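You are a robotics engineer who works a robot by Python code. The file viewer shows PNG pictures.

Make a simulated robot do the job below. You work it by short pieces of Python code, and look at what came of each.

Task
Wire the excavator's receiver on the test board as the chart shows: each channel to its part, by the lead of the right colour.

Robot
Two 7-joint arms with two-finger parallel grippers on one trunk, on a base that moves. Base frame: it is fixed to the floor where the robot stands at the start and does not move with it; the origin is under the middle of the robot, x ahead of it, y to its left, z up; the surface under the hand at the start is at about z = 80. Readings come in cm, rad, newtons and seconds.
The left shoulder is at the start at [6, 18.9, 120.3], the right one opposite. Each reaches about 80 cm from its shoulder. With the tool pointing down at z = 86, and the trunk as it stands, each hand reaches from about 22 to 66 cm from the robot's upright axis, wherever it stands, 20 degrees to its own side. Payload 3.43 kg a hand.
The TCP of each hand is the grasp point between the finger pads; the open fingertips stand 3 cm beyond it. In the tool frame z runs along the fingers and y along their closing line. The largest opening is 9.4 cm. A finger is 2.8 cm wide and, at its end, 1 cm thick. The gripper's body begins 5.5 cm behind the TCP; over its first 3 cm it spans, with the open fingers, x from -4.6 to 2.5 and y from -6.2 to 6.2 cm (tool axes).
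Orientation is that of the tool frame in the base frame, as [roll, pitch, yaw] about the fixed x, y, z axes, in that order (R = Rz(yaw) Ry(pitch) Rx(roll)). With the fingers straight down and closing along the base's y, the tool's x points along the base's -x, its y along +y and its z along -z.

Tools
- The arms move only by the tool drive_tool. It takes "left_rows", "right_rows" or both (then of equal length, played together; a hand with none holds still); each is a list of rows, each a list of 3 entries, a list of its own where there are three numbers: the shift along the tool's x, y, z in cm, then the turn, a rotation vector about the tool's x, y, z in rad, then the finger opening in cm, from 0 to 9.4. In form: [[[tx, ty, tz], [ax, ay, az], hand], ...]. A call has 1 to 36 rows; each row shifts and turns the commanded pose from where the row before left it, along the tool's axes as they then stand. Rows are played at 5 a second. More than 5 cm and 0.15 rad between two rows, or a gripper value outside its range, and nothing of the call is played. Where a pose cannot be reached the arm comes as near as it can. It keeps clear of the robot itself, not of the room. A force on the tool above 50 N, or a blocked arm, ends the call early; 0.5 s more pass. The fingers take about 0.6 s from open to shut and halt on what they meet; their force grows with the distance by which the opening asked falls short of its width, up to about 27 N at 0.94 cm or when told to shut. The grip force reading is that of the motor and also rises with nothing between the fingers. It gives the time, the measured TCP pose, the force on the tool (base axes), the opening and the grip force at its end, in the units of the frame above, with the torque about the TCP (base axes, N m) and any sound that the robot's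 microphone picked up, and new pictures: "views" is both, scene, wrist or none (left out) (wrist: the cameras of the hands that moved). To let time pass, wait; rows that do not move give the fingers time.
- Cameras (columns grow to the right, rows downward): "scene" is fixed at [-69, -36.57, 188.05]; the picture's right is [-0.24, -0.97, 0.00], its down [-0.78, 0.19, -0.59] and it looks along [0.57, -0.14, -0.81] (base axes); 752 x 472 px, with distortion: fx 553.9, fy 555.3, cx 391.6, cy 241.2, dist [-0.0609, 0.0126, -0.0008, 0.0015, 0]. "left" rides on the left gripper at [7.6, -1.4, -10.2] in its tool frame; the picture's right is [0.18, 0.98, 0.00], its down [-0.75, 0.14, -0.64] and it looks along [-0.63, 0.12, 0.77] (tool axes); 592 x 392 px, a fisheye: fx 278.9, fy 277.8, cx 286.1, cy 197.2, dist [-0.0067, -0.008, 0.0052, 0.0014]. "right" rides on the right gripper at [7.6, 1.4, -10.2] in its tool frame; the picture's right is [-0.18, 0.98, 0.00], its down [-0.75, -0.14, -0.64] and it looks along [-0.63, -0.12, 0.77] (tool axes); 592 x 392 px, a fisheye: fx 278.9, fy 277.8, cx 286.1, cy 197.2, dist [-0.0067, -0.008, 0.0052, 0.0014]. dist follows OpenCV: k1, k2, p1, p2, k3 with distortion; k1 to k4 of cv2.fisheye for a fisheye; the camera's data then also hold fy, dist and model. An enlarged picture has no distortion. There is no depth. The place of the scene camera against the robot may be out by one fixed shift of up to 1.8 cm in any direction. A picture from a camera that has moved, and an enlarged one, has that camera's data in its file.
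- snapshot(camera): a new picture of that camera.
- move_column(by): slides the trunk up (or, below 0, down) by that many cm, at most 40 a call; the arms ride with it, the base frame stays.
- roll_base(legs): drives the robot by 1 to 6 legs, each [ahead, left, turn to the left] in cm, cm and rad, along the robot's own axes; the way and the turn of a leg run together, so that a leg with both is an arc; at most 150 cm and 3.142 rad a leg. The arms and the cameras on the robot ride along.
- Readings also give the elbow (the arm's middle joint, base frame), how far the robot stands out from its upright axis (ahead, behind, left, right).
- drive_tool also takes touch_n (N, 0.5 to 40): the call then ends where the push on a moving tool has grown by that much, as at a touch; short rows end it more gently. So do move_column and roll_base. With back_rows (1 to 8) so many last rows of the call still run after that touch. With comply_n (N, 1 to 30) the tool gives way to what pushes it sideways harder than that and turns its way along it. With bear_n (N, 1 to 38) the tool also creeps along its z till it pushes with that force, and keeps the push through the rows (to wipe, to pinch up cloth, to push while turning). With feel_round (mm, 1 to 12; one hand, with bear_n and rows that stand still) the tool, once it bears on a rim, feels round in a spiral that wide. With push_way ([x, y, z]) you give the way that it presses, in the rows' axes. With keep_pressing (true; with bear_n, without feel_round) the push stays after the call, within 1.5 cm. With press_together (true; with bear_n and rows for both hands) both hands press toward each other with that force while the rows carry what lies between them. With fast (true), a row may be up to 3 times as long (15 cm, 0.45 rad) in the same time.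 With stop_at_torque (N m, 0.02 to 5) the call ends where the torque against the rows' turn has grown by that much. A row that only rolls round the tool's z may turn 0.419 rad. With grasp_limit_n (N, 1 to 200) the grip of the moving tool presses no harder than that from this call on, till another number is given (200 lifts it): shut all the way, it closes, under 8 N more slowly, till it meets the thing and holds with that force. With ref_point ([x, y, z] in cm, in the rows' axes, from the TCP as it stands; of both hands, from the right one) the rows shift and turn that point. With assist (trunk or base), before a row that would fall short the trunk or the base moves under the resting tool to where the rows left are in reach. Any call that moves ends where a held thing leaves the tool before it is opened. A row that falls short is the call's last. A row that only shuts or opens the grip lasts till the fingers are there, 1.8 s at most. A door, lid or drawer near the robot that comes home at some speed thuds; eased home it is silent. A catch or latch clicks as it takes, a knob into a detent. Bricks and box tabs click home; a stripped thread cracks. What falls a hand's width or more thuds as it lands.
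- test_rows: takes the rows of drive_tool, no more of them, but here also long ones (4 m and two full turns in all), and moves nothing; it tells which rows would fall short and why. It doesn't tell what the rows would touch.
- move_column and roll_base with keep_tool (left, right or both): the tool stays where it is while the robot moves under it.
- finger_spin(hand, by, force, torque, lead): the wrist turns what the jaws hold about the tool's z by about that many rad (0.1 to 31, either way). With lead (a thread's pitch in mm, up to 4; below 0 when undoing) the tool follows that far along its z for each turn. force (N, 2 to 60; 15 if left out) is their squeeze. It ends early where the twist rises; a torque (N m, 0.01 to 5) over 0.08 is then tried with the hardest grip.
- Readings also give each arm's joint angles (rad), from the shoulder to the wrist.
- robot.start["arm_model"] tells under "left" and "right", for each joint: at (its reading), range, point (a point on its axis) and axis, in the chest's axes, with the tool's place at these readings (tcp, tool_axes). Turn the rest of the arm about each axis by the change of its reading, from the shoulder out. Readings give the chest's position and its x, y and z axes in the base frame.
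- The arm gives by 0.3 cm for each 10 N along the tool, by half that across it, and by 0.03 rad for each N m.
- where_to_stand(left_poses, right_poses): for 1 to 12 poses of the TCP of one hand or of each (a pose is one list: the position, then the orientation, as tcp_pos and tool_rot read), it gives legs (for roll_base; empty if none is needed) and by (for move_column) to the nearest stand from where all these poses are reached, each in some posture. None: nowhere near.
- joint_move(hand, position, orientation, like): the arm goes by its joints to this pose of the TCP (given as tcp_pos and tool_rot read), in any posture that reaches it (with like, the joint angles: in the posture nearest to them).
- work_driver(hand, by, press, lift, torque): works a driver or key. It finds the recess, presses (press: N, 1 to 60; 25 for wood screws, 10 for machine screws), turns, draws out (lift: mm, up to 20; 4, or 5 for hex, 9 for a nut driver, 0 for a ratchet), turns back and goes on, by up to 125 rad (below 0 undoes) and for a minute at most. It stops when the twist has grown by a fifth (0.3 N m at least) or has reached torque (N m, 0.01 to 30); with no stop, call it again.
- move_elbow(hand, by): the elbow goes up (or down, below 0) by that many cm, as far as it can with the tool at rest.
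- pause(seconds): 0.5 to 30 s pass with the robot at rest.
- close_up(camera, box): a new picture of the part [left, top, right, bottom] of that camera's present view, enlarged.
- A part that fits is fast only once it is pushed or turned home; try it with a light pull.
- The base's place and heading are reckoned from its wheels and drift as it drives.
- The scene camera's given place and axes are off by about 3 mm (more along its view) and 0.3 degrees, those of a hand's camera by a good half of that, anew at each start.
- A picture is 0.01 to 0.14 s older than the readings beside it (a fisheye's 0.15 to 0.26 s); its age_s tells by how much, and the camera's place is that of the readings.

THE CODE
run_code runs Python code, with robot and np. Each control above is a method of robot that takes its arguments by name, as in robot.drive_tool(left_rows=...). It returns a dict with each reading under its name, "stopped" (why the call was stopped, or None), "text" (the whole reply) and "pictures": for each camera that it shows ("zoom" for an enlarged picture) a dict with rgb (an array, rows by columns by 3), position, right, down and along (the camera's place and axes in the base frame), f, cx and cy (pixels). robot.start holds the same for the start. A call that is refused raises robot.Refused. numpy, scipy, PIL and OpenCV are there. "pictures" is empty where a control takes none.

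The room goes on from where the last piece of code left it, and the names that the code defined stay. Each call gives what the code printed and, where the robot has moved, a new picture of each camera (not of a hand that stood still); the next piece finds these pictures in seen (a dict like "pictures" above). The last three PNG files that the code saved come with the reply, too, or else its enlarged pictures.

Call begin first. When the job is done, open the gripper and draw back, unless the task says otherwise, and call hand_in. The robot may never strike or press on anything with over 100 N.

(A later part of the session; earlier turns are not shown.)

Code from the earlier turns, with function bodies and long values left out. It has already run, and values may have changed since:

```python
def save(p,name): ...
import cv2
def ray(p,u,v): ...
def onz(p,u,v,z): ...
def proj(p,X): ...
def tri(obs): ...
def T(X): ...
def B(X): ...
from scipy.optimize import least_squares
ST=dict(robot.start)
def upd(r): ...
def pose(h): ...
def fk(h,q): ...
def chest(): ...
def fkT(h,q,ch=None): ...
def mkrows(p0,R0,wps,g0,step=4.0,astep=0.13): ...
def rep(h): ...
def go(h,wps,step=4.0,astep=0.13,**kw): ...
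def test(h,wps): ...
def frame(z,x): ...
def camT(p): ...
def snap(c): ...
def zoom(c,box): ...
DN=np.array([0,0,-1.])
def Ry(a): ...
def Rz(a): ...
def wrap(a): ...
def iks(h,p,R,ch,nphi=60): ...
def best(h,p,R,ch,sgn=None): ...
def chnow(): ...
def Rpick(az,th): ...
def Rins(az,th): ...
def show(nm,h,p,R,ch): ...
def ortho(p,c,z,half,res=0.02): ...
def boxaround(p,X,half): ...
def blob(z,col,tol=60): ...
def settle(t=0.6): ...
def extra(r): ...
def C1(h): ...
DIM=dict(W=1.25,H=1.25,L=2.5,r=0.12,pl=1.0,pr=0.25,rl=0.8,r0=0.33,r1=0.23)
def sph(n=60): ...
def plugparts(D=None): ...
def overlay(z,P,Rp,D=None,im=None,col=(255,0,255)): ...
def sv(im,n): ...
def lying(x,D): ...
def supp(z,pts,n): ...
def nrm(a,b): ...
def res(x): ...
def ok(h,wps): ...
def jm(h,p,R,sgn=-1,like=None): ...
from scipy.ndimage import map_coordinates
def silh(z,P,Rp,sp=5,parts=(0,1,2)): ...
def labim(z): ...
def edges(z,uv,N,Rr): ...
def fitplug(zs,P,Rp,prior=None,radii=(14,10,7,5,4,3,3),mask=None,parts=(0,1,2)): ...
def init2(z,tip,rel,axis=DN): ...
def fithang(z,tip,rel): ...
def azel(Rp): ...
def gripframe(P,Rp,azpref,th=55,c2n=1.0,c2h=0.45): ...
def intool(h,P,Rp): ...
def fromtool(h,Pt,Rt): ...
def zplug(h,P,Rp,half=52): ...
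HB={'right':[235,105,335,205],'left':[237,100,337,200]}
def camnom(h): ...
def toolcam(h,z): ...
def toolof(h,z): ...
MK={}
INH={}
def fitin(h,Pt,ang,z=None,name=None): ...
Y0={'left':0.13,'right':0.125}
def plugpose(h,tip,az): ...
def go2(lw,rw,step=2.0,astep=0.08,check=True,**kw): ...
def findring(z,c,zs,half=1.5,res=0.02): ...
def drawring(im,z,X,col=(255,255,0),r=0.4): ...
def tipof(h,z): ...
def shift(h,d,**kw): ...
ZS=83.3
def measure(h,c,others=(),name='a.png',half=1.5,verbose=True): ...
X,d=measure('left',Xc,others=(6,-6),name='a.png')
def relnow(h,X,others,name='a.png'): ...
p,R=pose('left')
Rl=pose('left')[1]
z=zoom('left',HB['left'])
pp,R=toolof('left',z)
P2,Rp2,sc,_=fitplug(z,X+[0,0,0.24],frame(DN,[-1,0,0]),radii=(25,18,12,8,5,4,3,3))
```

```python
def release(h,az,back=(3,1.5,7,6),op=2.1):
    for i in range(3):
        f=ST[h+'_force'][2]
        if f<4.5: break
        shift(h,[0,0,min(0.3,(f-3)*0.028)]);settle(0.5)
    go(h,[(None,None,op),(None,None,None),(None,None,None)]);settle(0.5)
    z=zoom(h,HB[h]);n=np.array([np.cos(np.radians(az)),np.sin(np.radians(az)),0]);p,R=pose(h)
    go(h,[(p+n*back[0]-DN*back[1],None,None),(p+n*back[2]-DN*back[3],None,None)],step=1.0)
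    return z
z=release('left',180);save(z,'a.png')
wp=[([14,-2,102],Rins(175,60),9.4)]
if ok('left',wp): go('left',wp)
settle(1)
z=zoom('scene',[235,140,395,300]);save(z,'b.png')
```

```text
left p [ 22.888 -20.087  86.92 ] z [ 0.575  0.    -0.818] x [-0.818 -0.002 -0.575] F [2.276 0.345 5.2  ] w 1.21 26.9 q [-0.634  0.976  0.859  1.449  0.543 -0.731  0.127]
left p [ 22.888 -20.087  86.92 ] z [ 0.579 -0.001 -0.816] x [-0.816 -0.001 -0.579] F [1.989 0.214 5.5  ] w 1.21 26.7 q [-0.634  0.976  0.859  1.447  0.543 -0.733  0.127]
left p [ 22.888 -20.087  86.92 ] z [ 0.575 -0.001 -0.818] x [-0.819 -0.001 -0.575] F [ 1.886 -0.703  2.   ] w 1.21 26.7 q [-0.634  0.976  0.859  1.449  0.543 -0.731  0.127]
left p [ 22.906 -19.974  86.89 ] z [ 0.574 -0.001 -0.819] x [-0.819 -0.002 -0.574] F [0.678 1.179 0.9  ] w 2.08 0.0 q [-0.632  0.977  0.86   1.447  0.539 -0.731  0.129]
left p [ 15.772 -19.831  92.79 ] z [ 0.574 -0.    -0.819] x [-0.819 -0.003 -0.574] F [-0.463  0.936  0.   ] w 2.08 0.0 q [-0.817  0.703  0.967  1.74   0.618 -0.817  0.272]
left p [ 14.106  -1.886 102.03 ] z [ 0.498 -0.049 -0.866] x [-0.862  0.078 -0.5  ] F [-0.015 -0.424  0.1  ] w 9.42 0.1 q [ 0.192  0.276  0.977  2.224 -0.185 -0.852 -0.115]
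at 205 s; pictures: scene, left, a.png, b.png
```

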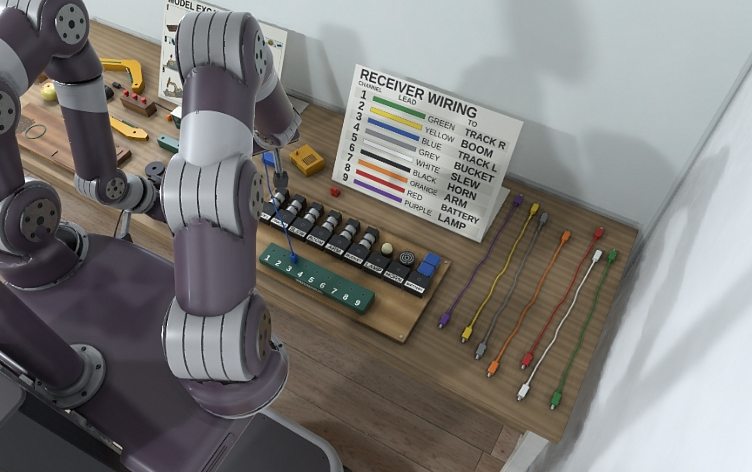

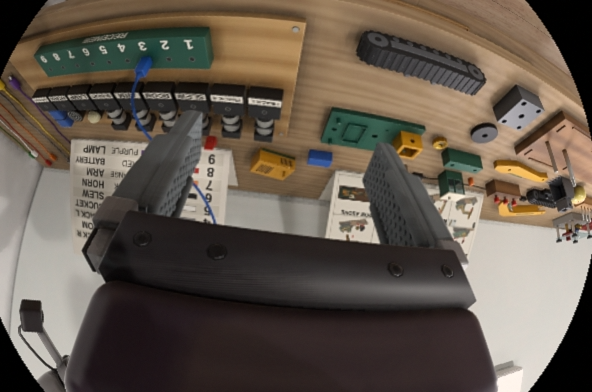

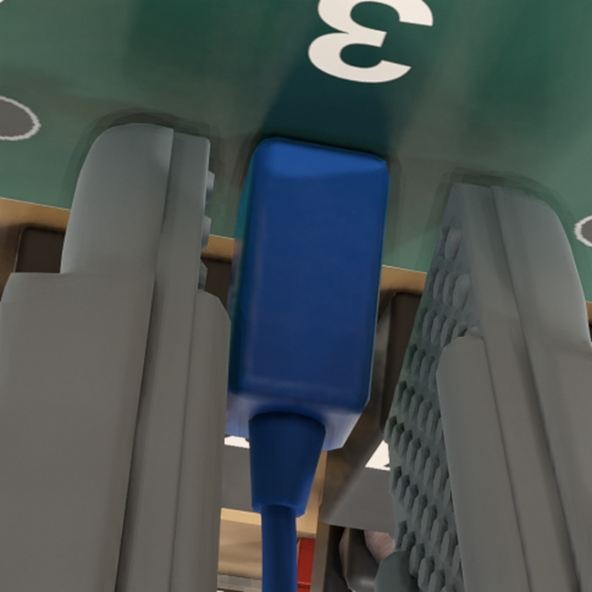

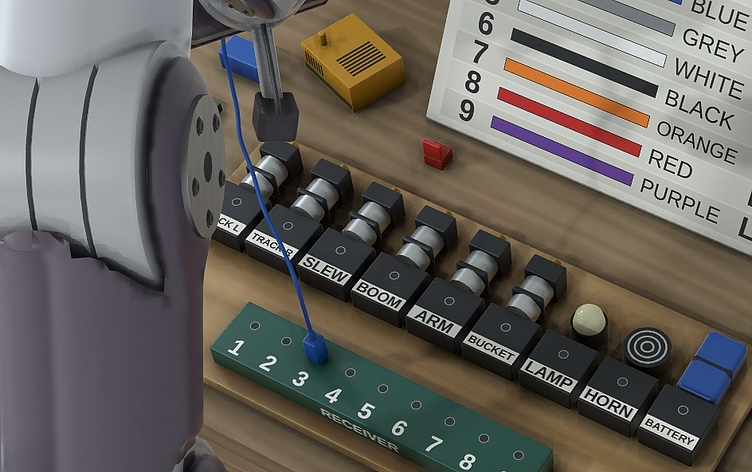

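```python
wp=[plugpose('right',[34,-8,102],-92)+(None,),plugpose('right',[34.5,-5.2,94],-90)+(None,),plugpose('right',[33.5,-5.2,ZS+4],-90)+(None,)]
if ok('right',wp): go('right',wp,step=1.2,astep=0.07)
settle(2)
a=fitin('right',INH['right'][0],50,name='a.png')
z=zoom('left',[60,20,330,200]);save(z,'b.png')
```

```text
right p [33.798 -7.109 91.76 ] z [ 0.005  0.639 -0.769] x [-0.004 -0.769 -0.639] F [ 0.439  0.409 -0.9  ] w 1.21 27.6 q [-0.45   1.536 -0.082  1.124 -1.862 -0.646  0.918]
right in hand [0.704 0.139 3.952] angle 50.4 ay 0.004 score 0.35  finger corner 0.29 over the face
at 213 s; pictures: scene, right, a.png, b.png
```

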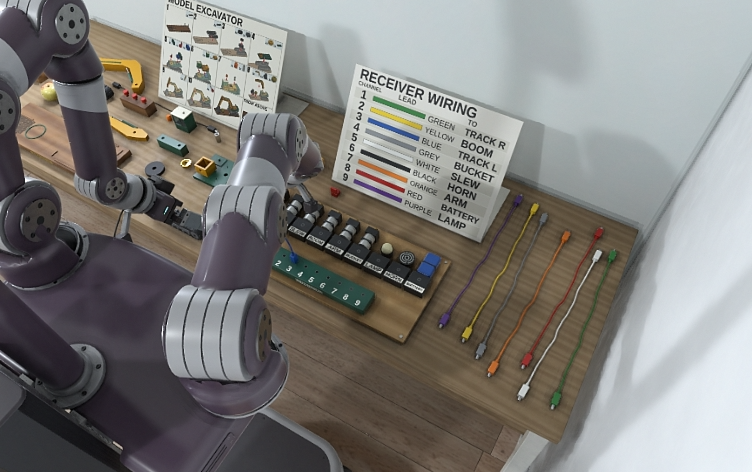

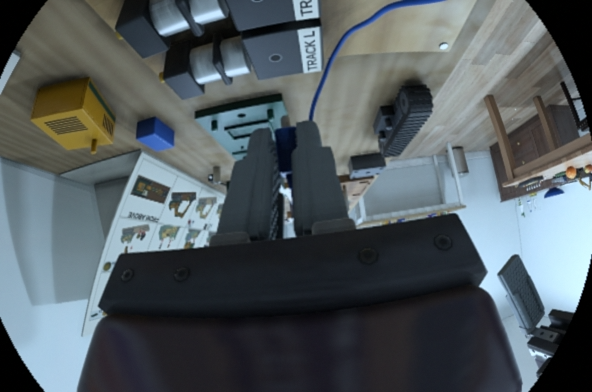

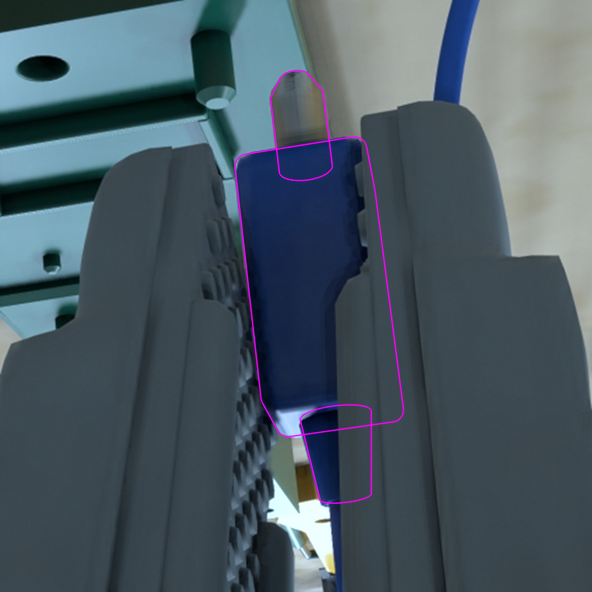

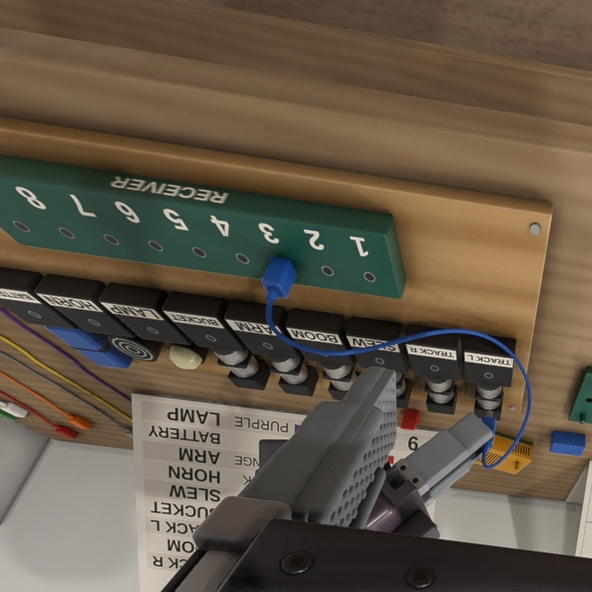

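```python
def ringfit(z,X,res=0.005):
    "centre and mean radius of the light ring on the plane through X"
    X=np.array(X,float);g=z['rgb'].astype(np.float32).mean(2);t=np.linspace(0,2*np.pi,120,endpoint=False);rr=np.arange(0.2,0.52,res)
    for it in range(2):
        pts=X+np.stack([np.outer(np.cos(t),rr),np.outer(np.sin(t),rr),np.zeros((len(t),len(rr)))],-1);uv=proj(z,pts.reshape(-1,3))
        pr=map_coordinates(g,[uv[:,1],uv[:,0]],order=1).reshape(len(t),-1);rad=[];wt=[]
        for row in pr:
            j=row.argmax();lo=max(np.median(row[:6]),np.median(row[-6:]));w=np.clip(row-(lo+row[j])/2,0,None);rad.append((w*rr).sum()/max(w.sum(),1e-6));wt.append(row[j]-lo)
        rad=np.array(rad);wt=np.clip(np.array(wt)/np.median(wt),0,1)
        f=lambda x:wt*(x[0]+x[1]*np.cos(t)+x[2]*np.sin(t)+x[3]*np.cos(2*t)+x[4]*np.sin(2*t)-rad)
        s=least_squares(f,[0.35,0,0,0,0],loss='cauchy',f_scale=0.012);X[:2]+=s.x[1:3]
    return X,s.x[0],s.x[3:]
shift('right',[-0.3,-3,0]);settle()
p=snap('right');out=[]
for w in(-5.3,-10.5):
    c=np.array([33.5,w,ZS]);z=zoom('right',boxaround(p,c,40));X,s=findring(z,c,ZS);X,r_,e=ringfit(z,X);print(X,s,r_,e);out.append(X)
    im=z['rgb'].copy();drawring(im,z,X,r=0.5);sv(im,'a.png')
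print(np.linalg.norm(out[0]-out[1]),p['position'])
p=snap('left');out=[]
for w in(-13.9,-16.9,-22.9,-25.9,-31.9):
    c=np.array([23.9,w,ZS]);z=zoom('left',boxaround(p,c,30));X,s=findring(z,c,ZS,1.2);X,r_,e=ringfit(z,X);print(X,s,r_,e);out.append(X)
for w in(-5.3,-10.5,-26.1,-31.3,-36.5):
    c=np.array([33.4,w,ZS]);z=zoom('left',boxaround(p,c,30));X,s=findring(z,c,ZS,1.2);X,r_,e=ringfit(z,X);print(X,s,r_,e);out.append(X)
```

```text
right p [ 33.501 -10.149  91.87 ] z [ 0.004  0.64  -0.768] x [-0.003 -0.768 -0.64 ] F [-0.224 -0.346  0.7  ] w 1.21 26.8 q [-0.398  1.475 -0.038  1.211 -1.808 -0.654  0.792]
[33.725 -5.615 83.3  ] 0.37408673763275146 0.3645598698103204 [-0.004 -0.001]
[ 33.654 -10.883  83.3  ] 0.4461141526699066 0.36361297551167443 [-0.003 -0.   ]
5.26857163447715 [ 31.982 -22.654  94.79 ]
[ 23.909 -14.017  83.3  ] 0.5667790174484253 0.3580754102389772 [-0.003 -0.   ]
[ 23.864 -17.023  83.3  ] 0.5353285074234009 0.35777510914994054 [-0.003 -0.   ]
[ 23.773 -23.023  83.3  ] 0.5282337665557861 0.35889831338591993 [-0.003 -0.001]
[ 23.728 -26.032  83.3  ] 0.5309097766876221 0.3590291403583204 [-0.003 -0.001]
[ 23.626 -32.04   83.3  ] 0.47402381896972656 0.35892488322163385 [-0.004 -0.002]
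[33.43  -5.376 83.3  ] 0.6700322031974792 0.3567170648357716 [-0.003 -0.001]
[ 33.357 -10.573  83.3  ] 0.6523504257202148 0.3574823428447809 [-0.003 -0.   ]
[ 33.133 -26.181  83.3  ] 0.626209557056427 0.35740709130593346 [-0.003  0.   ]
[ 33.038 -31.394  83.3  ] 0.6164281368255615 0.35686439302942197 [-0.004 -0.   ]
[ 32.962 -36.606  83.3  ] 0.5280588865280151 0.3555333135608409 [-0.003  0.001]
at 214 s; pictures: scene, right, a.png
```

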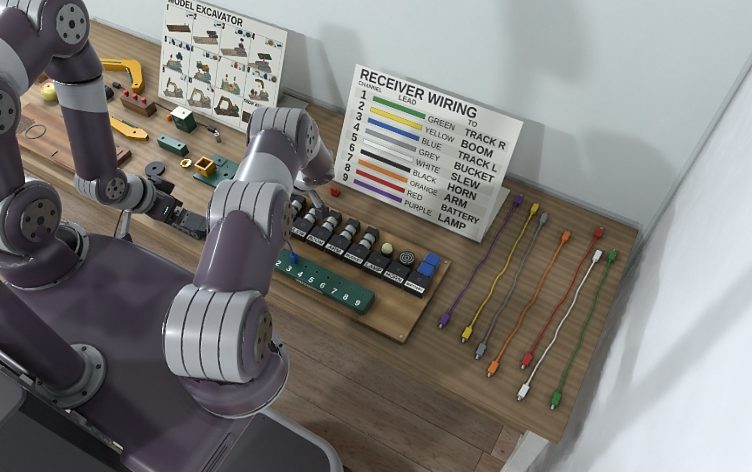

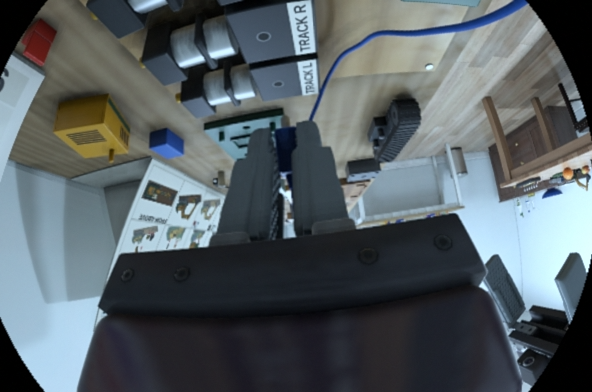

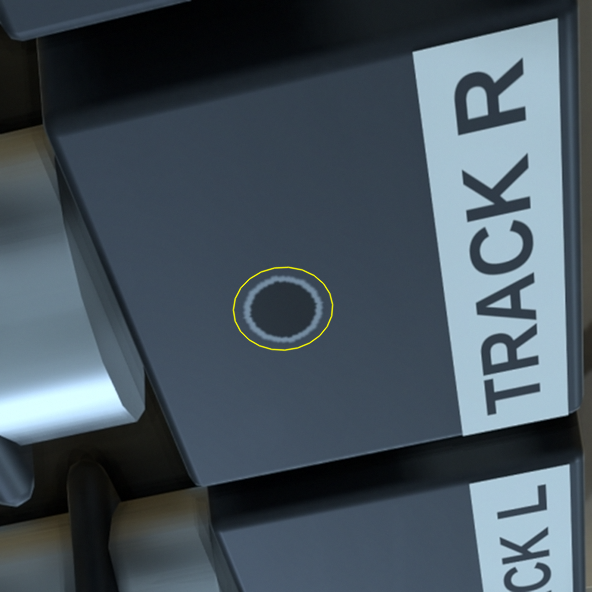

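```python
RR0={'left':0.358,'right':0.359}
def measure(h,c,half=1.3,name='a.png',verbose=True):
    p=snap(h);c=np.array(c,float) if len(c)==3 else np.array([c[0],c[1],ZS]);tip,ax=tipof(h,p)
    uv=proj(p,[c,tip+[0,0,0.7]]);hb=int(max(42,np.abs(uv[0]-uv[1]).max()/2+28));m=uv.mean(0);m=np.clip(m,hb,[592-hb,392-hb])
    z=zoom(h,[m[0]-hb,m[1]-hb,m[0]+hb,m[1]+hb]);X,s=findring(z,c,c[2],half);X,r_,e=ringfit(z,X);k=RR0[h]/r_
    good=s>0.15 and abs(k-1)<0.07 and np.abs(e).max()<0.012
    X=z['position']+(X-z['position'])*k;tip,ax=tipof(h,z)
    im=z['rgb'].copy();drawring(im,z,X,r=0.5);pp,R=toolof(h,z);overlay(z,pp+R@INH[h][0],R@INH[h][1],im=im)
    if verbose: print('  socket',X,'s %.2f k %.3f e %.3f'%(s,k,np.abs(e).max()),'axis',ax,'d',X-tip,'' if good else 'BAD')
    if name: sv(im,name)
    return X,X-tip,good
VERB=[True]
_rep=rep
def rep(h):
    if VERB[0]: _rep(h)
def align(h,c,heights=(1.5,0.45,0.4,0.4,0.4),tol=0.05):
    VERB[0]=False
    try:
        X,d,good=measure(h,c)
        for i,hh in enumerate(heights):
            if not good: return X,d,False
            if np.hypot(*d[:2])<tol and -d[2]<0.6: break
            g=1.0 if np.hypot(*d[:2])>0.25 else 0.8
            r=shift(h,[d[0]*g,d[1]*g,d[2]+hh],step=0.8,touch_n=4);settle(0.5)
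            if r['stopped']: return X,d,False
            X,d,good=measure(h,X,half=0.7)
    finally: VERB[0]=True
    return X,d,good
shift('right',[0,3,0]);settle()
X,d,good=align('right',[33.7,-5.7,83.45])
```

```text
right p [33.485 -7.169 91.96 ] z [ 0.005  0.643 -0.766] x [-0.002 -0.766 -0.643] F [-0.38  -0.765 -0.7  ] w 1.21 26.7 q [-0.454  1.52  -0.068  1.134 -1.85  -0.642  0.904]
  socket [33.641 -5.889 83.456] s 0.45 k 0.999 e 0.003 axis [-0.001  0.003 -1.   ] d [ 0.222 -0.717 -4.063] 
  socket [33.75  -5.842 83.453] s 0.35 k 1.000 e 0.003 axis [-0.003  0.004 -1.   ] d [ 0.07   0.091 -1.435] 
  socket [33.809 -5.752 83.488] s 0.29 k 0.996 e 0.004 axis [-0.001  0.004 -1.   ] d [ 0.023  0.075 -0.518] 
  socket [33.683 -5.794 83.51 ] s 0.28 k 0.997 e 0.004 axis [-0.002  0.004 -1.   ] d [ 0.042 -0.036 -0.395] 
  socket [33.668 -5.819 83.552] s 0.29 k 0.995 e 0.006 axis [-0.002  0.004 -1.   ] d [ 0.031  0.011 -0.321]
at 221 s; pictures: scene, right, a.png
```

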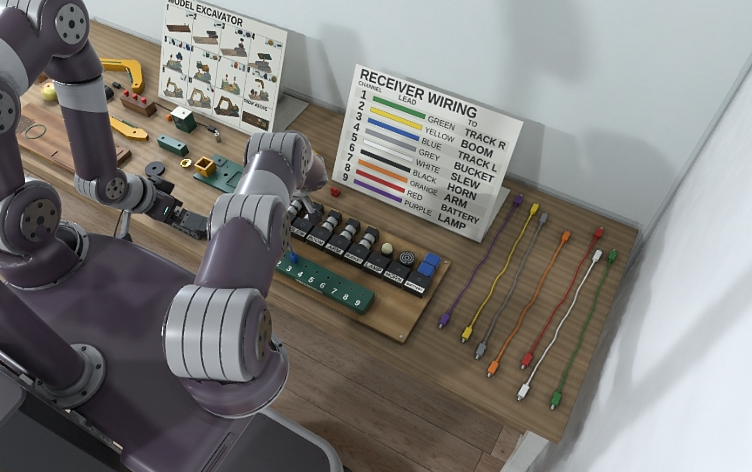

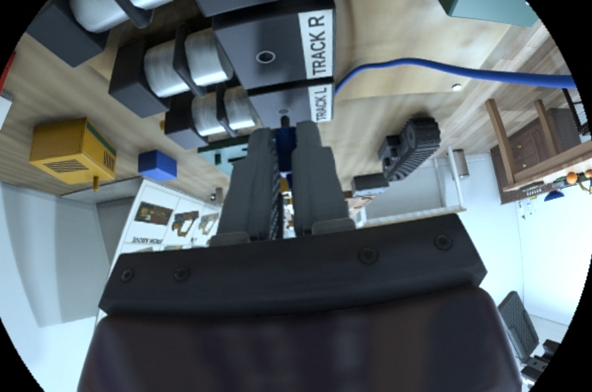

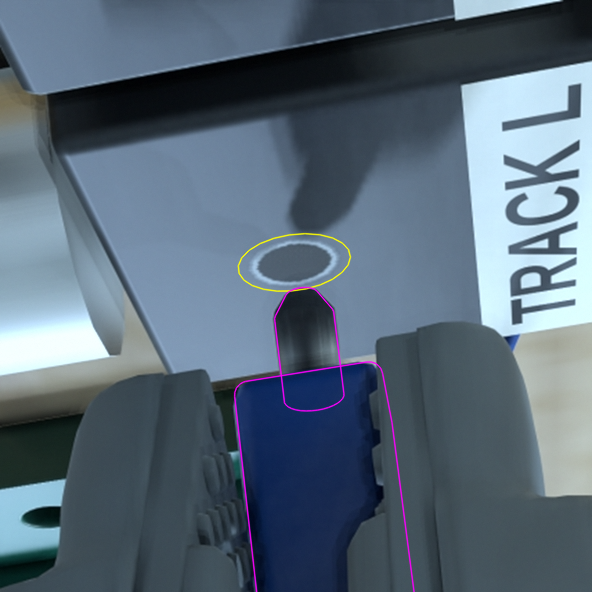

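```python
def pinshot(h,name='a.png'):
    z=zoom(h,[HB[h][0]+10,HB[h][1]-20,HB[h][2]-10,HB[h][3]-40]);save(z,name);return z
z0=pose('right')[0][2]+d[2]
r=shift('right',[d[0]*0.7,d[1]*0.7,-0.9],step=0.1,touch_n=4.5);settle()
print('depth',z0-pose('right')[0][2],T(ST['right_force']));z=pinshot('right')
```

```text
>> stopped in row 10 (right hand): the force on the tool changed by as much as was asked; the commanded pose now lies on the row's line, as far along as the tool got | stopped in row 10 (right hand): the force on the tool changed by as much as was asked; the commanded pose now lies on the row's line, as far along as the tool got
right p [33.918 -7.75  87.3  ] z [ 0.008  0.64  -0.768] x [-0.001 -0.768 -0.64 ] F [ 2.447  1.188 -0.1  ] w 1.21 27.0 q [-0.438  1.674 -0.08   0.979 -1.873 -0.653  0.92 ]
depth 0.5693502328499278 [1.072 0.316 0.7  ]
at 224 s; pictures: scene, right, a.png
```

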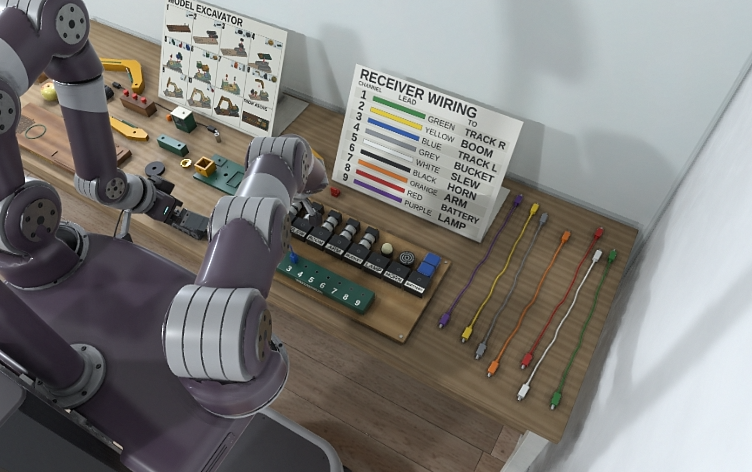

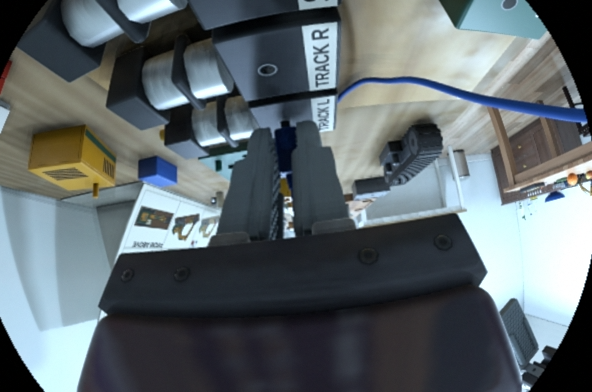

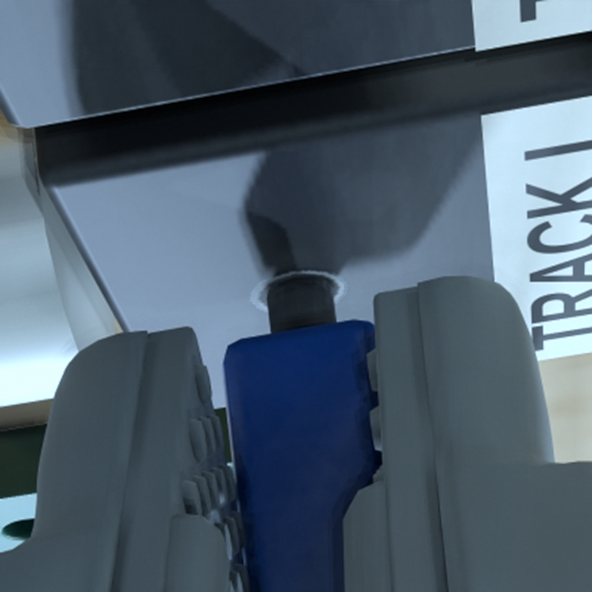

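```python
def pushhome(h,z0,first=0.7,F=12):
    VERB[0]=False
    try:
        for i in range(8):
            f=T(ST[h+'_force']);lat=np.clip(f[:2]*0.008,-0.04,0.04)
            r=shift(h,[lat[0],lat[1],-(first if i==0 else 0.15)],step=0.1,touch_n=F+2);settle(0.5)
            f=T(ST[h+'_force']);print('  depth %.2f'%(z0-pose(h)[0][2]),'F',f)
            if f[2]>F: break
    finally: VERB[0]=True
pushhome('right',z0,0.55);z=pinshot('right');fitin('right',INH['right'][0],50,name='b.png');
```

```text
depth 0.61 F [-0.429 -0.127  8.5  ]
   >> None | heard: snap
  depth 1.00 F [-0.165  1.35   6.2  ]
  depth 0.86 F [ 0.341 -0.366  7.2  ]
  depth 1.04 F [0.297 0.414 9.9  ]
  depth 1.05 F [-0.507 -0.336 15.   ]
right in hand [0.905 0.182 3.655] angle 44.4 ay 0.016 score 0.28  finger corner 0.11 over the face
at 231 s; pictures: scene, right, a.png, b.png
```

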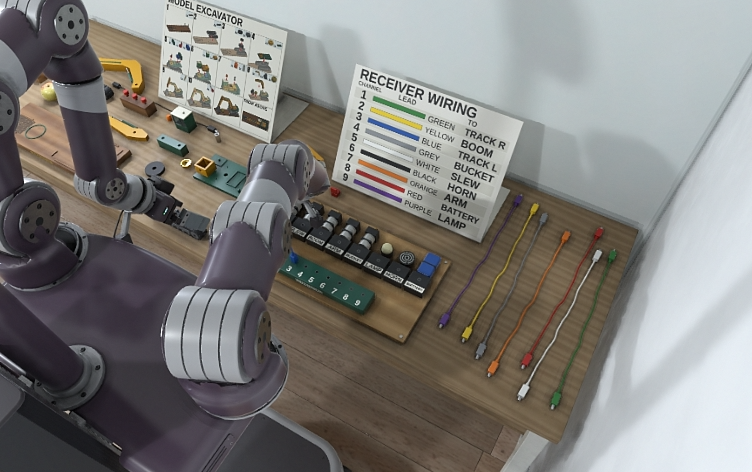

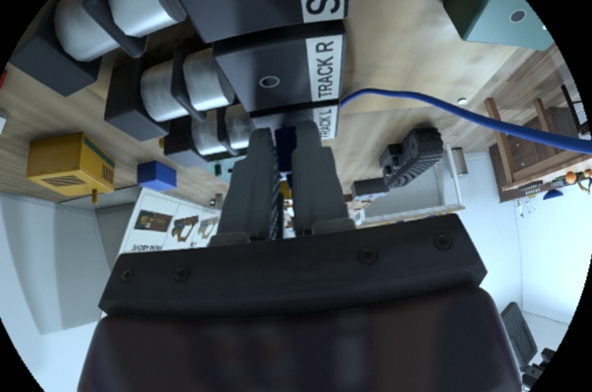

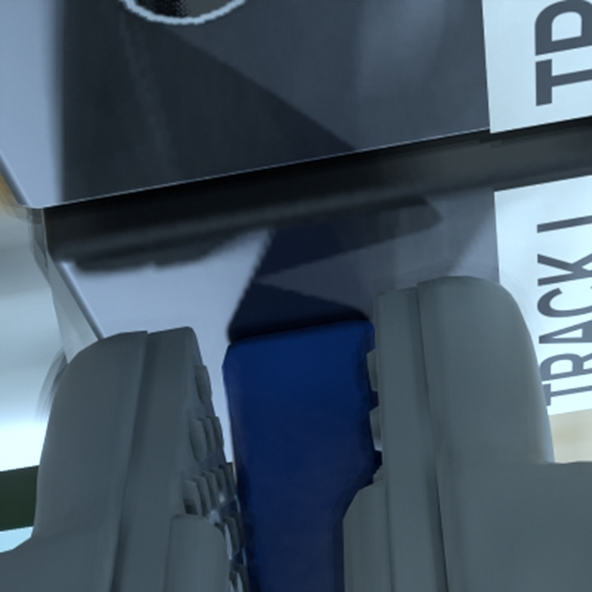

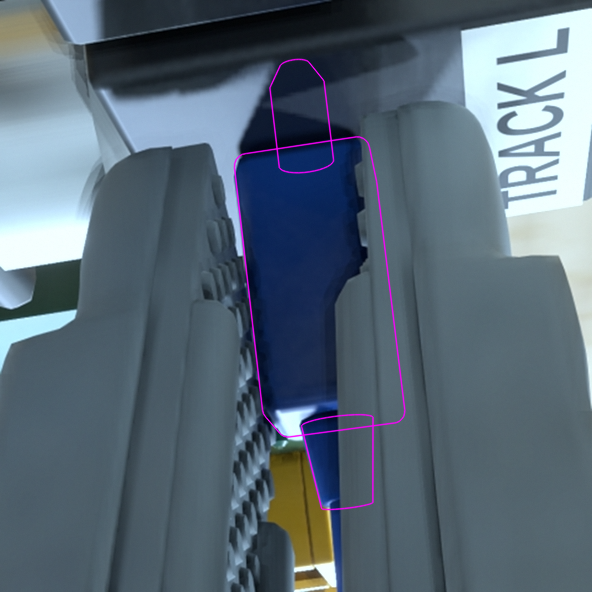

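```python
z=release('right',-90,back=(2.5,2,5,9));save(z,'a.png')
wp=[([32,-20,104],Rins(-130,65),None),([28,-18,102],Rins(180,95),9.4)]
if ok('right',wp): go('right',wp)
settle(2)
z=zoom('left',[60,20,330,200]);save(z,'b.png')
```

```text
right p [33.84  -7.741 86.83 ] z [-0.     0.647 -0.763] x [-0.001 -0.763 -0.647] F [1.551 1.856 5.   ] w 1.21 26.7 q [-0.436  1.709 -0.091  0.937 -1.895 -0.668  0.944]
right p [33.796 -7.782 86.89 ] z [-0.001  0.643 -0.765] x [-0.002 -0.765 -0.643] F [ 0.414 -0.297  0.8  ] w 2.12 0.1 q [-0.436  1.709 -0.091  0.937 -1.901 -0.667  0.951]
right p [ 33.738 -12.881  95.47 ] z [ 0.     0.643 -0.765] x [-0.002 -0.765 -0.643] F [-0.268  0.434 -0.1  ] w 2.12 0.1 q [-0.34   1.33   0.007  1.323 -1.838 -0.682  0.764]
TEST right hand would fall short: row 2 (row 2: joint 5 at its end (1 is at the shoulder); short by 2.7 cm and 0.576 rad; another posture of the arm reaches the last pose; with assist the robot looks for a place from which the rows are in reach)
at 239 s; pictures: scene, right, a.png, b.png
```

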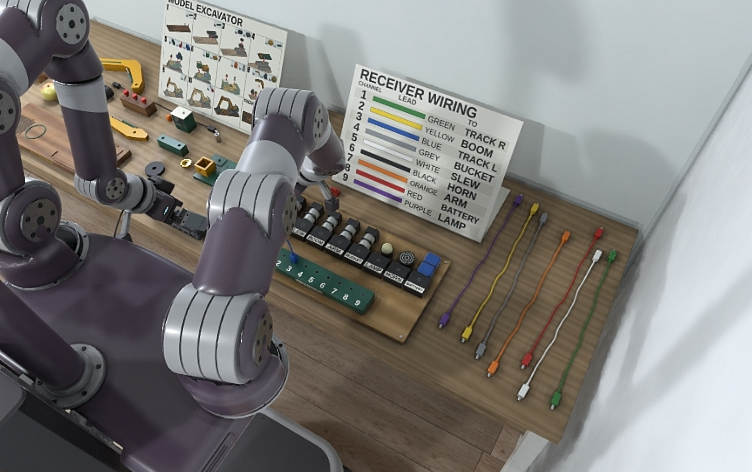

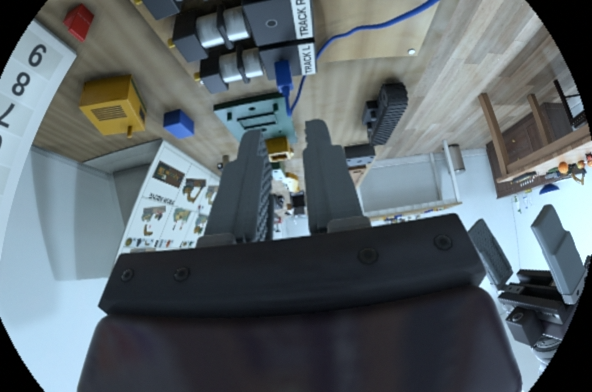

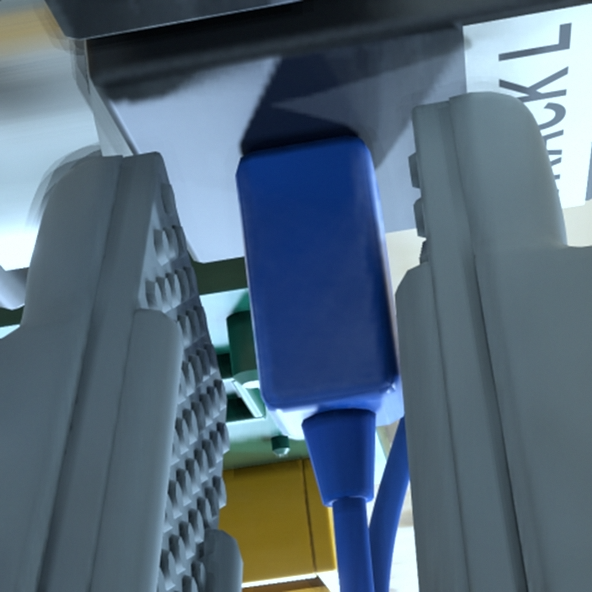

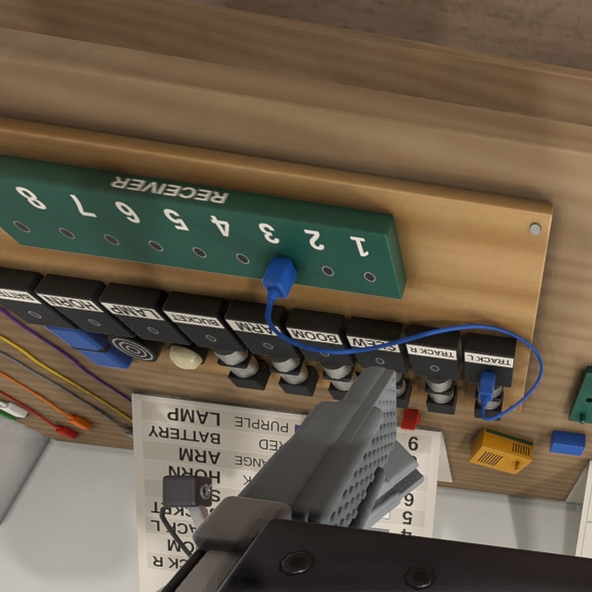

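```python
go('right',[([33,-26,108],None,None)])
jm('right',[30,-30,108],Rins(180,100),sgn=1)
go('right',[([33,-16,104],Rins(180,110),9.4)]);settle()
p=snap('right');z=zoom('right',boxaround(p,[29,-13,85],110));im,us,ws=ortho(z,[29,-13],ZS,(11,17),0.04);sv(im,'a.png')
```

```text
right p [ 32.999 -25.944 107.96 ] z [ 0.     0.643 -0.765] x [-0.002 -0.765 -0.643] F [-0.156 -0.419 -0.2  ] w 2.12 0.1 q [-0.061  0.923  0.028  1.677 -2.063 -0.819  0.737]
right p [ 30.082 -30.045 108.08 ] z [-0.175 -0.002 -0.985] x [-0.985  0.002  0.175] F [0.507 0.336 0.3  ] w 2.12 0.1 q [-0.258  0.883 -0.016  1.609  0.058  0.833  0.209]
   >> None | right hand out of reach, approached as far as the arm can: row 2 (row 2: joint 6 at its end (1 is at the shoulder); short by 2.4 cm and 0.035 rad)
right p [ 30.845 -25.424 106.62 ] z [-0.231  0.004 -0.973] x [-0.973  0.002  0.231] F [-0.238  1.282  0.3  ] w 9.41 0.1 q [-0.337  1.011 -0.045  1.438  0.094  0.956  0.267]
at 246 s; pictures: scene, right, a.png
```

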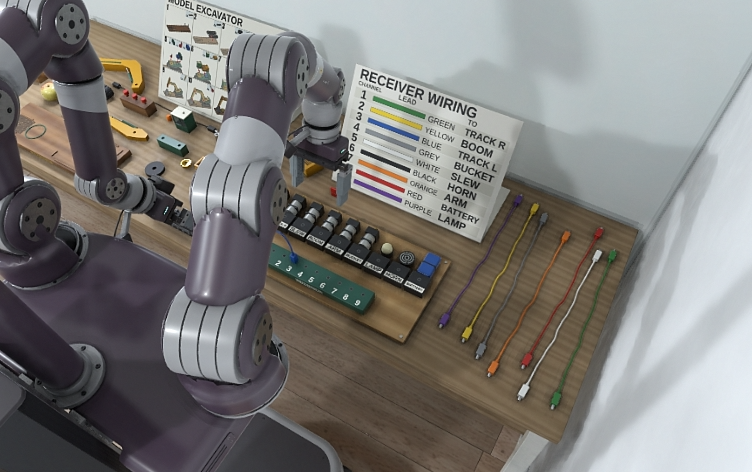

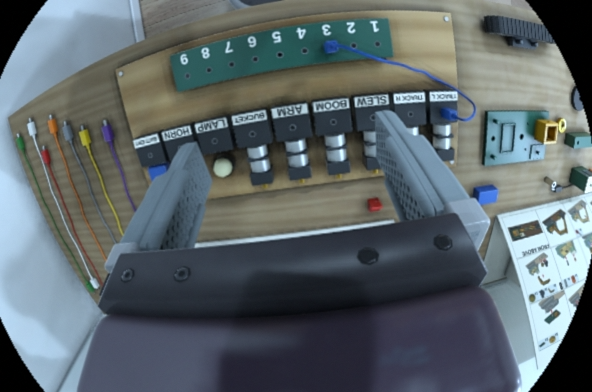

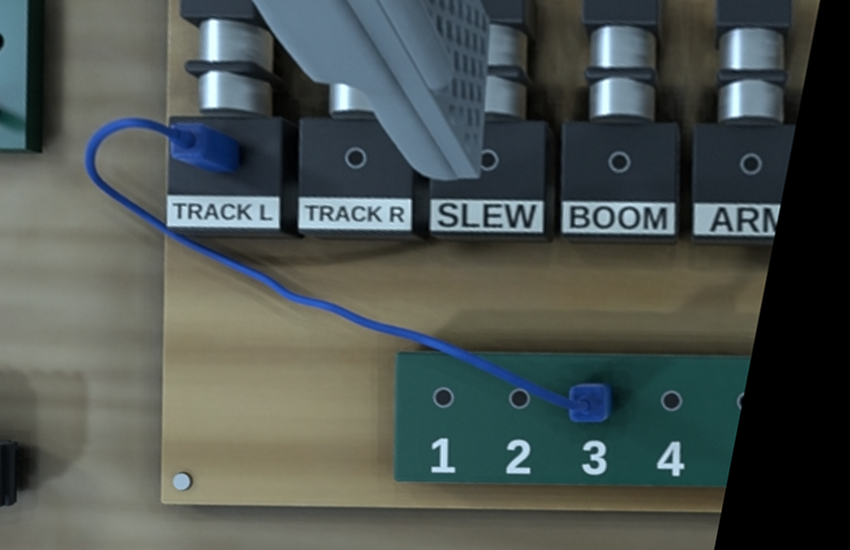

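```python
def coarse(z,P,Rp,rng=150,st=4,parts=(0,1,2),top=3):
    g=cv2.GaussianBlur(labim(z),(0,0),2.5);Gx=cv2.Sobel(g,cv2.CV_32F,1,0,ksize=3)/8;Gy=cv2.Sobel(g,cv2.CV_32F,0,1,ksize=3)/8
    X,N,K=silh(z,P,Rp,sp=8,parts=parts);uv=proj(z,X@Rp.T+P);s=np.arange(-rng,rng+1,st);S=np.zeros((len(s),len(s)))
    for (u,v),n in zip(uv,N):
        ii=np.clip((v+s).round().astype(int),0,g.shape[0]-1)[:,None];jj=np.clip((u+s).round().astype(int),0,g.shape[1]-1)[None,:]
        a=np.linalg.norm(Gx[ii,jj]*n[0]+Gy[ii,jj]*n[1],axis=2);b=np.linalg.norm(-Gx[ii,jj]*n[1]+Gy[ii,jj]*n[0],axis=2)
        S+=np.clip(a-0.7*b,0,0.04)
    out=[];c=P-Rp[:,2]*1.2;uc=proj(z,c)[0];dep=(c-z['position'])@z['along']
    for t in range(top):
        i,j=np.unravel_index(S.argmax(),S.shape);o,d=ray(z,uc[0]+s[j],uc[1]+s[i]);out.append((P+o+d*dep/(d@z['along'])-c,S[i,j]/len(uv)));S[max(0,i-6):i+7,max(0,j-6):j+7]=0
    return out
def lyingR(az): return frame([np.cos(np.radians(az)),np.sin(np.radians(az)),0],[0,0,1])
def fitlying(h,c,az,half=60,rng=150,daz=(0,),name='a.png',zc=None):
    "c: rough place of the middle of the front face"
    zc=zc or (81.1 if h=='right' else 80.7);P=np.array([c[0],c[1],zc]);z=zplug(h,P,lyingR(az),half);out=[]
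    pr=lambda P,R:np.array([R[2,2]/0.01,R[2,1]/0.01,(P[2]-zc)/0.3])
    for da in daz:
        Rp=lyingR(az+da)
        for P0,s in coarse(z,P,Rp,rng,top=2): out.append(fitplug(z,P0,Rp,prior=pr,radii=(12,9,7,5,4,3,3)))
    P,Rp,sc,_=max(out,key=lambda o:o[2]);az=np.degrees(np.arctan2(Rp[1,2],Rp[0,2]))%360
    print('lying',P,'az %.1f score %.2f'%(az,sc),np.array([o[2] for o in out]))
    if name: sv(overlay(z,P,Rp),name)
    return P,az,z
def driveto(u,w,hd=0.0,order='wu'):
    c,h0=chnow();d=Rz(-h0)@np.array([u-c[0],w-c[1],0]);a,l=float(d[0]),float(d[1])
    legs=[[0,l,0],[a,0,0]] if order=='wu' else [[a,0,0],[0,l,0]]
    legs=[x for x in legs if abs(x[0])+abs(x[1])>0.5]
    if abs(hd-h0)>0.015: legs.append([0,0,float(hd-h0)])
    if legs: r=upd(robot.roll_base(legs=legs));extra(r)
    print('base',chnow())
PT_PICK=np.array([0.70,0.14,3.97])
def pickpose(P,az,azh=None,th=50):
    "TCP pose for a plug lying with its front face at P; azh: direction of the fingers if turned from the plug's"
    azh=az if azh is None else azh;R=Rpick(azh,th)
    g=P-lyingR(az)[:,2]*1.9;p=g+lyingR(azh)[:,2]*1.9-R@PT_PICK;return p,R
wp=[([27,-38,106],Rins(180,100),4.5)]
if ok('right',wp): go('right',wp)
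driveto(3.5,-50)
p,R=pickpose(np.array([21.7,-82.6,81.1]),180,193)
wp=[([30,-76,98],Rpick(190,25),None),(p+[0,2,8],R,None)]
show('NP','right',p,R,chnow())
if ok('right',wp): go('right',wp,touch_n=5)
settle()
P,az,z=fitlying('right',[21.7,-82.6],180)
```

```text
right p [ 27.167 -37.946 106.19 ] z [-0.175 -0.004 -0.985] x [-0.985 -0.004  0.175] F [ 0.2   -0.361  0.   ] w 4.47 0.0 q [-0.096  0.794  0.082  1.759  0.017  0.679  0.07 ]
base (array([  3.119, -50.089, 129.81 ]), np.float64(-0.013266166938057678))
NP             r    0.13 [ 0.286  1.609  0.111  1.468 -0.547  0.833  0.032]   0.05 [ 0.286  1.201  1.37   0.211  2.715 -1.194  2.95 ]
right p [ 25.033 -80.232  91.11 ] z [-0.747 -0.172 -0.642] x [-0.626 -0.139  0.767] F [-0.01  -0.283 -0.5  ] w 4.47 0.1 q [ 0.225  1.243  0.319  1.648 -0.496  0.81   0.051]
lying [ 21.129 -82.613  81.246] az 179.1 score 0.38 [0.381 0.373]
at 265 s; pictures: scene, right, left, a.png
```

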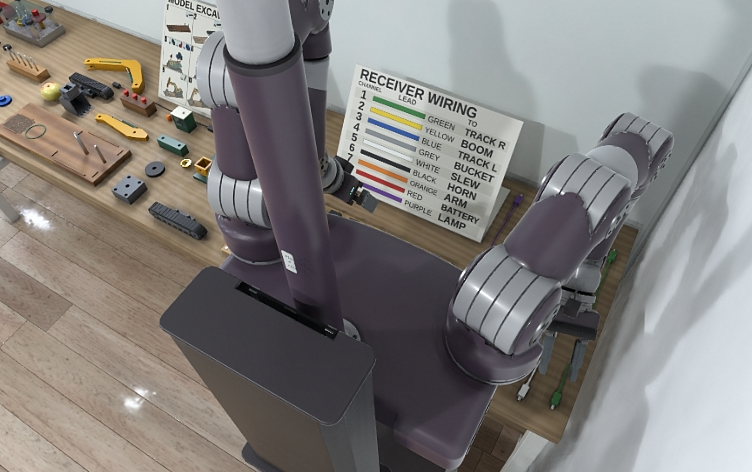

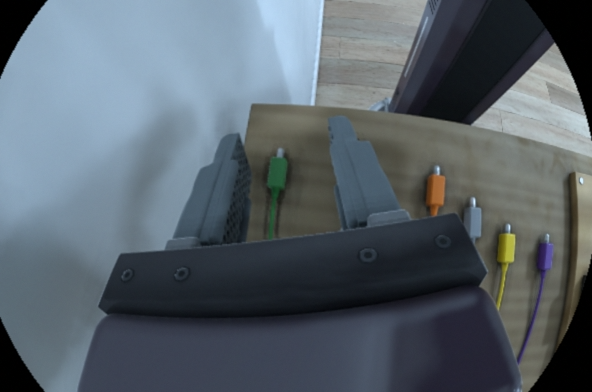

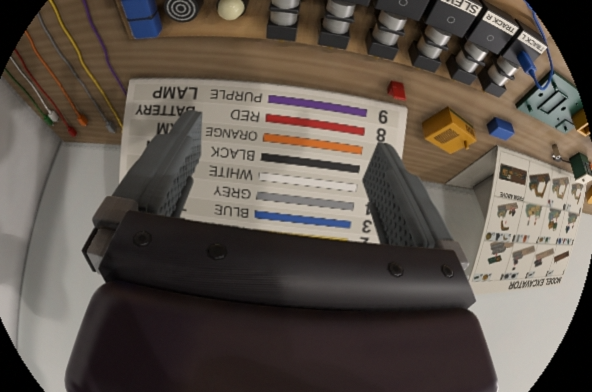

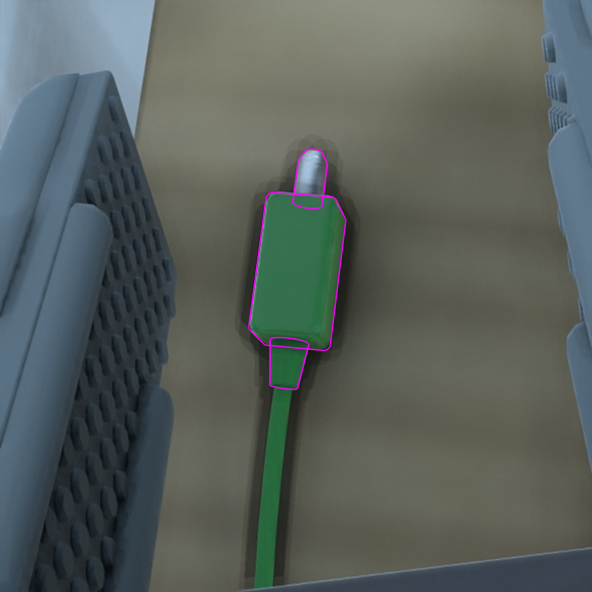

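```python
def pick(P,az,azh=None,op=3.0,h='right'):
    VERB[0]=False
    try:
        azh=az if azh is None else azh
        p,R=pickpose(P,az,azh);p[2]=83.05
        wp=[(p+[0,0,5],R,op),(p+[0,0,1.4],R,op)]
        if not ok(h,wp+[(p,R,op)]): return False
        r=go(h,wp,step=1.0,touch_n=4);settle(0.5)
        if r['stopped']: _rep(h);return False
        P2,az2,z=fitlying(h,P,az,52,rng=60,name='a.png');p2,_=pickpose(P2,az2,azh);d=p2-toolof(h,z)[0];print('correction',d)
        if np.hypot(*d[:2])>0.7: return False
        shift(h,[d[0],d[1],-0.7]);r=shift(h,[0,0,-1.3],step=0.13,touch_n=2.5);settle(0.5);zt=C1(h)[2];print('touch at',zt)
        if zt>80.35: _rep(h);return False
        shift(h,[0,0,0.08]);go(h,[(None,None,1.9),(None,None,0.0)]);settle(0.5)
        shift(h,[1,0,5],step=1.0);settle(0.5)
        fitin(h,PT_PICK,50,name='b.png');_rep(h);return True
    finally: VERB[0]=True
pick(P,az,190,op=3.2)
```

```text
lying [ 21.201 -82.723  81.2  ] az 179.0 score 0.36 [0.362 0.358]
correction [-0.076 -0.104 -1.124]
   >> stopped in row 7 (right hand): the force on the tool changed by as much as was asked; the commanded pose now lies on the row's line, as far along as the tool got | stopped in row 7 (right hand): the force on the tool changed by as much as was asked; the commanded pose now lies on the row's line, as far along as the tool got
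touch at 79.94275698169328
right in hand [0.842 0.063 4.211] angle 47.1 ay -0.028 score 0.37  finger corner 0.51 over the face
right p [ 25.571 -82.656  87.98 ] z [-0.754 -0.131 -0.643] x [-0.632 -0.119  0.766] F [-0.063  0.214 -0.4  ] w 1.18 27.2 q [ 0.312  1.356  0.3    1.503 -0.508  0.853  0.003]
at 276 s; pictures: scene, right, a.png, b.png
```

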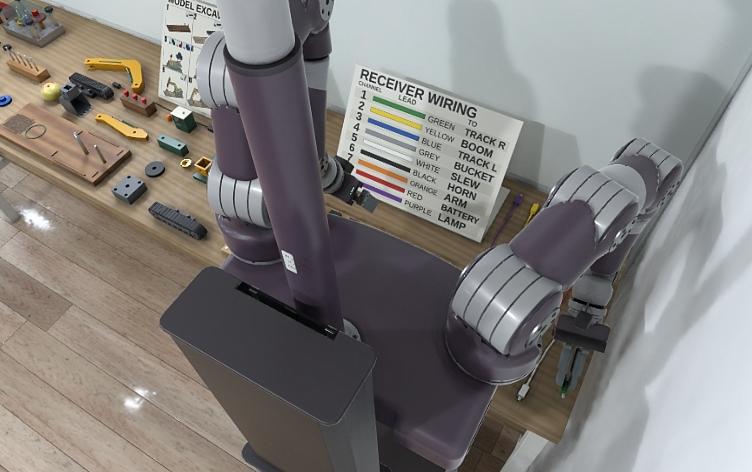

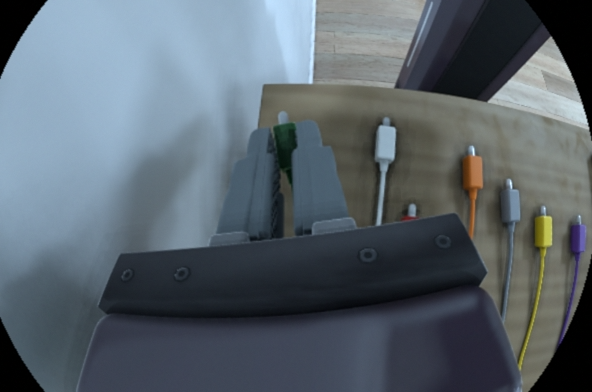

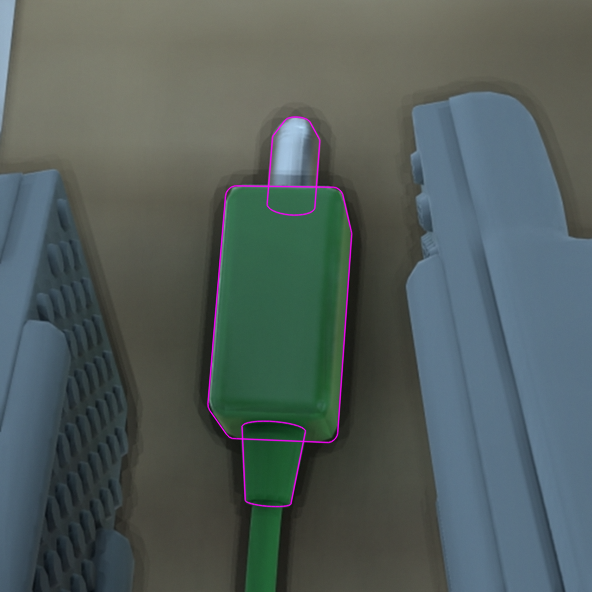

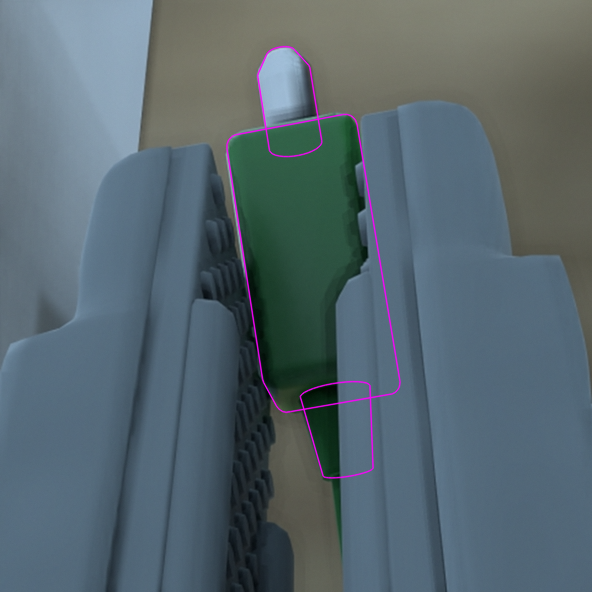

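```python
def fitin(h,Pt,ang,z=None,name=None):
    z=toolcam(h,z or zoom(h,HB[h]));z['mask']=MK[h];t=np.radians(ang)
    def prior(P,R): return np.array([R[1,2]/0.03,R[1,0]/0.01,(np.arctan2(R[2,2],R[0,2])-t)/0.08,((P-R[:,2]*1.7)[1]-Y0[h])/0.03])
    out=[];R0=frame([np.cos(t),0,np.sin(t)],[1,0,0])
    for dx in(0,-0.15,0.15,0.3,-0.3):
        P0=np.array(Pt,float)+dx*R0[:,2];P0[1]=Y0[h]
        out.append(fitplug(z,P0,R0,prior=prior,radii=(14,10,7,5,4,3,3)))
    P,R,sc,_=max(out,key=lambda o:o[2])
    an=np.degrees(np.arctan2(R[2,2],R[0,2]));c2=(P-[1.4,0,3])@R[:,2]
    print(h,'in hand',P,'angle %.1f ay %.3f score %.2f  finger corner %.2f over the face'%(an,R[1,2],sc,c2))
    INH[h]=(P,R);im=overlay(z,P,R)
    if name: sv(im[20:560,130:470],name)
    return im
Y0={'left':0.09,'right':0.14}
def plugpose(h,tip,az):
    Pt,Rt=INH[h];a=Rt[:,2];n=np.array([np.cos(np.radians(az)),np.sin(np.radians(az)),0])
    R=frame(DN,n)@frame(a,[1,0,0]).T
    return np.array(tip,float)-R@(Pt+a*DIM['pl']),R
def trunk(z,**kw):
    d=z-chnow()[0][2]
    if abs(d)>0.7: r=upd(robot.move_column(by=float(d),**kw));extra(r)
def gok(h,wp,**kw):
    if not ok(h,wp): raise RuntimeError('out of reach')
    r=go(h,wp,**kw)
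    if r['stopped'] or 'out of reach' in r['text']: raise RuntimeError('stopped')
    return r
def lift(w0,azh=180):
    gok('right',[([32,w0,98],Rpick(azh,25),None)],step=1.5,astep=0.08)
    trunk(140.5)
    gok('right',[([39,w0,115],Rins(180,92),None),([42,w0,126],Rins(180,80),None)],step=1.0,astep=0.06)
lift(-81.5,188)
settle(1)
```

```text
right p [ 31.973 -81.457  98.05 ] z [-0.42  -0.061 -0.906] x [-0.897 -0.123  0.424] F [ 0.156  0.419 -0.4  ] w 1.18 27.1 q [ 0.325  0.838  0.332  1.885 -0.408  0.515 -0.075]
right p [ 42.075 -81.704 126.11 ] z [ 0.168  0.002 -0.986] x [-0.986 -0.002 -0.168] F [ 0.697 -0.307 -0.9  ] w 1.18 26.7 q [ 0.387  0.325  0.161  2.121  0.178  0.386 -0.56 ]
at 286 s; pictures: scene, right, left
```

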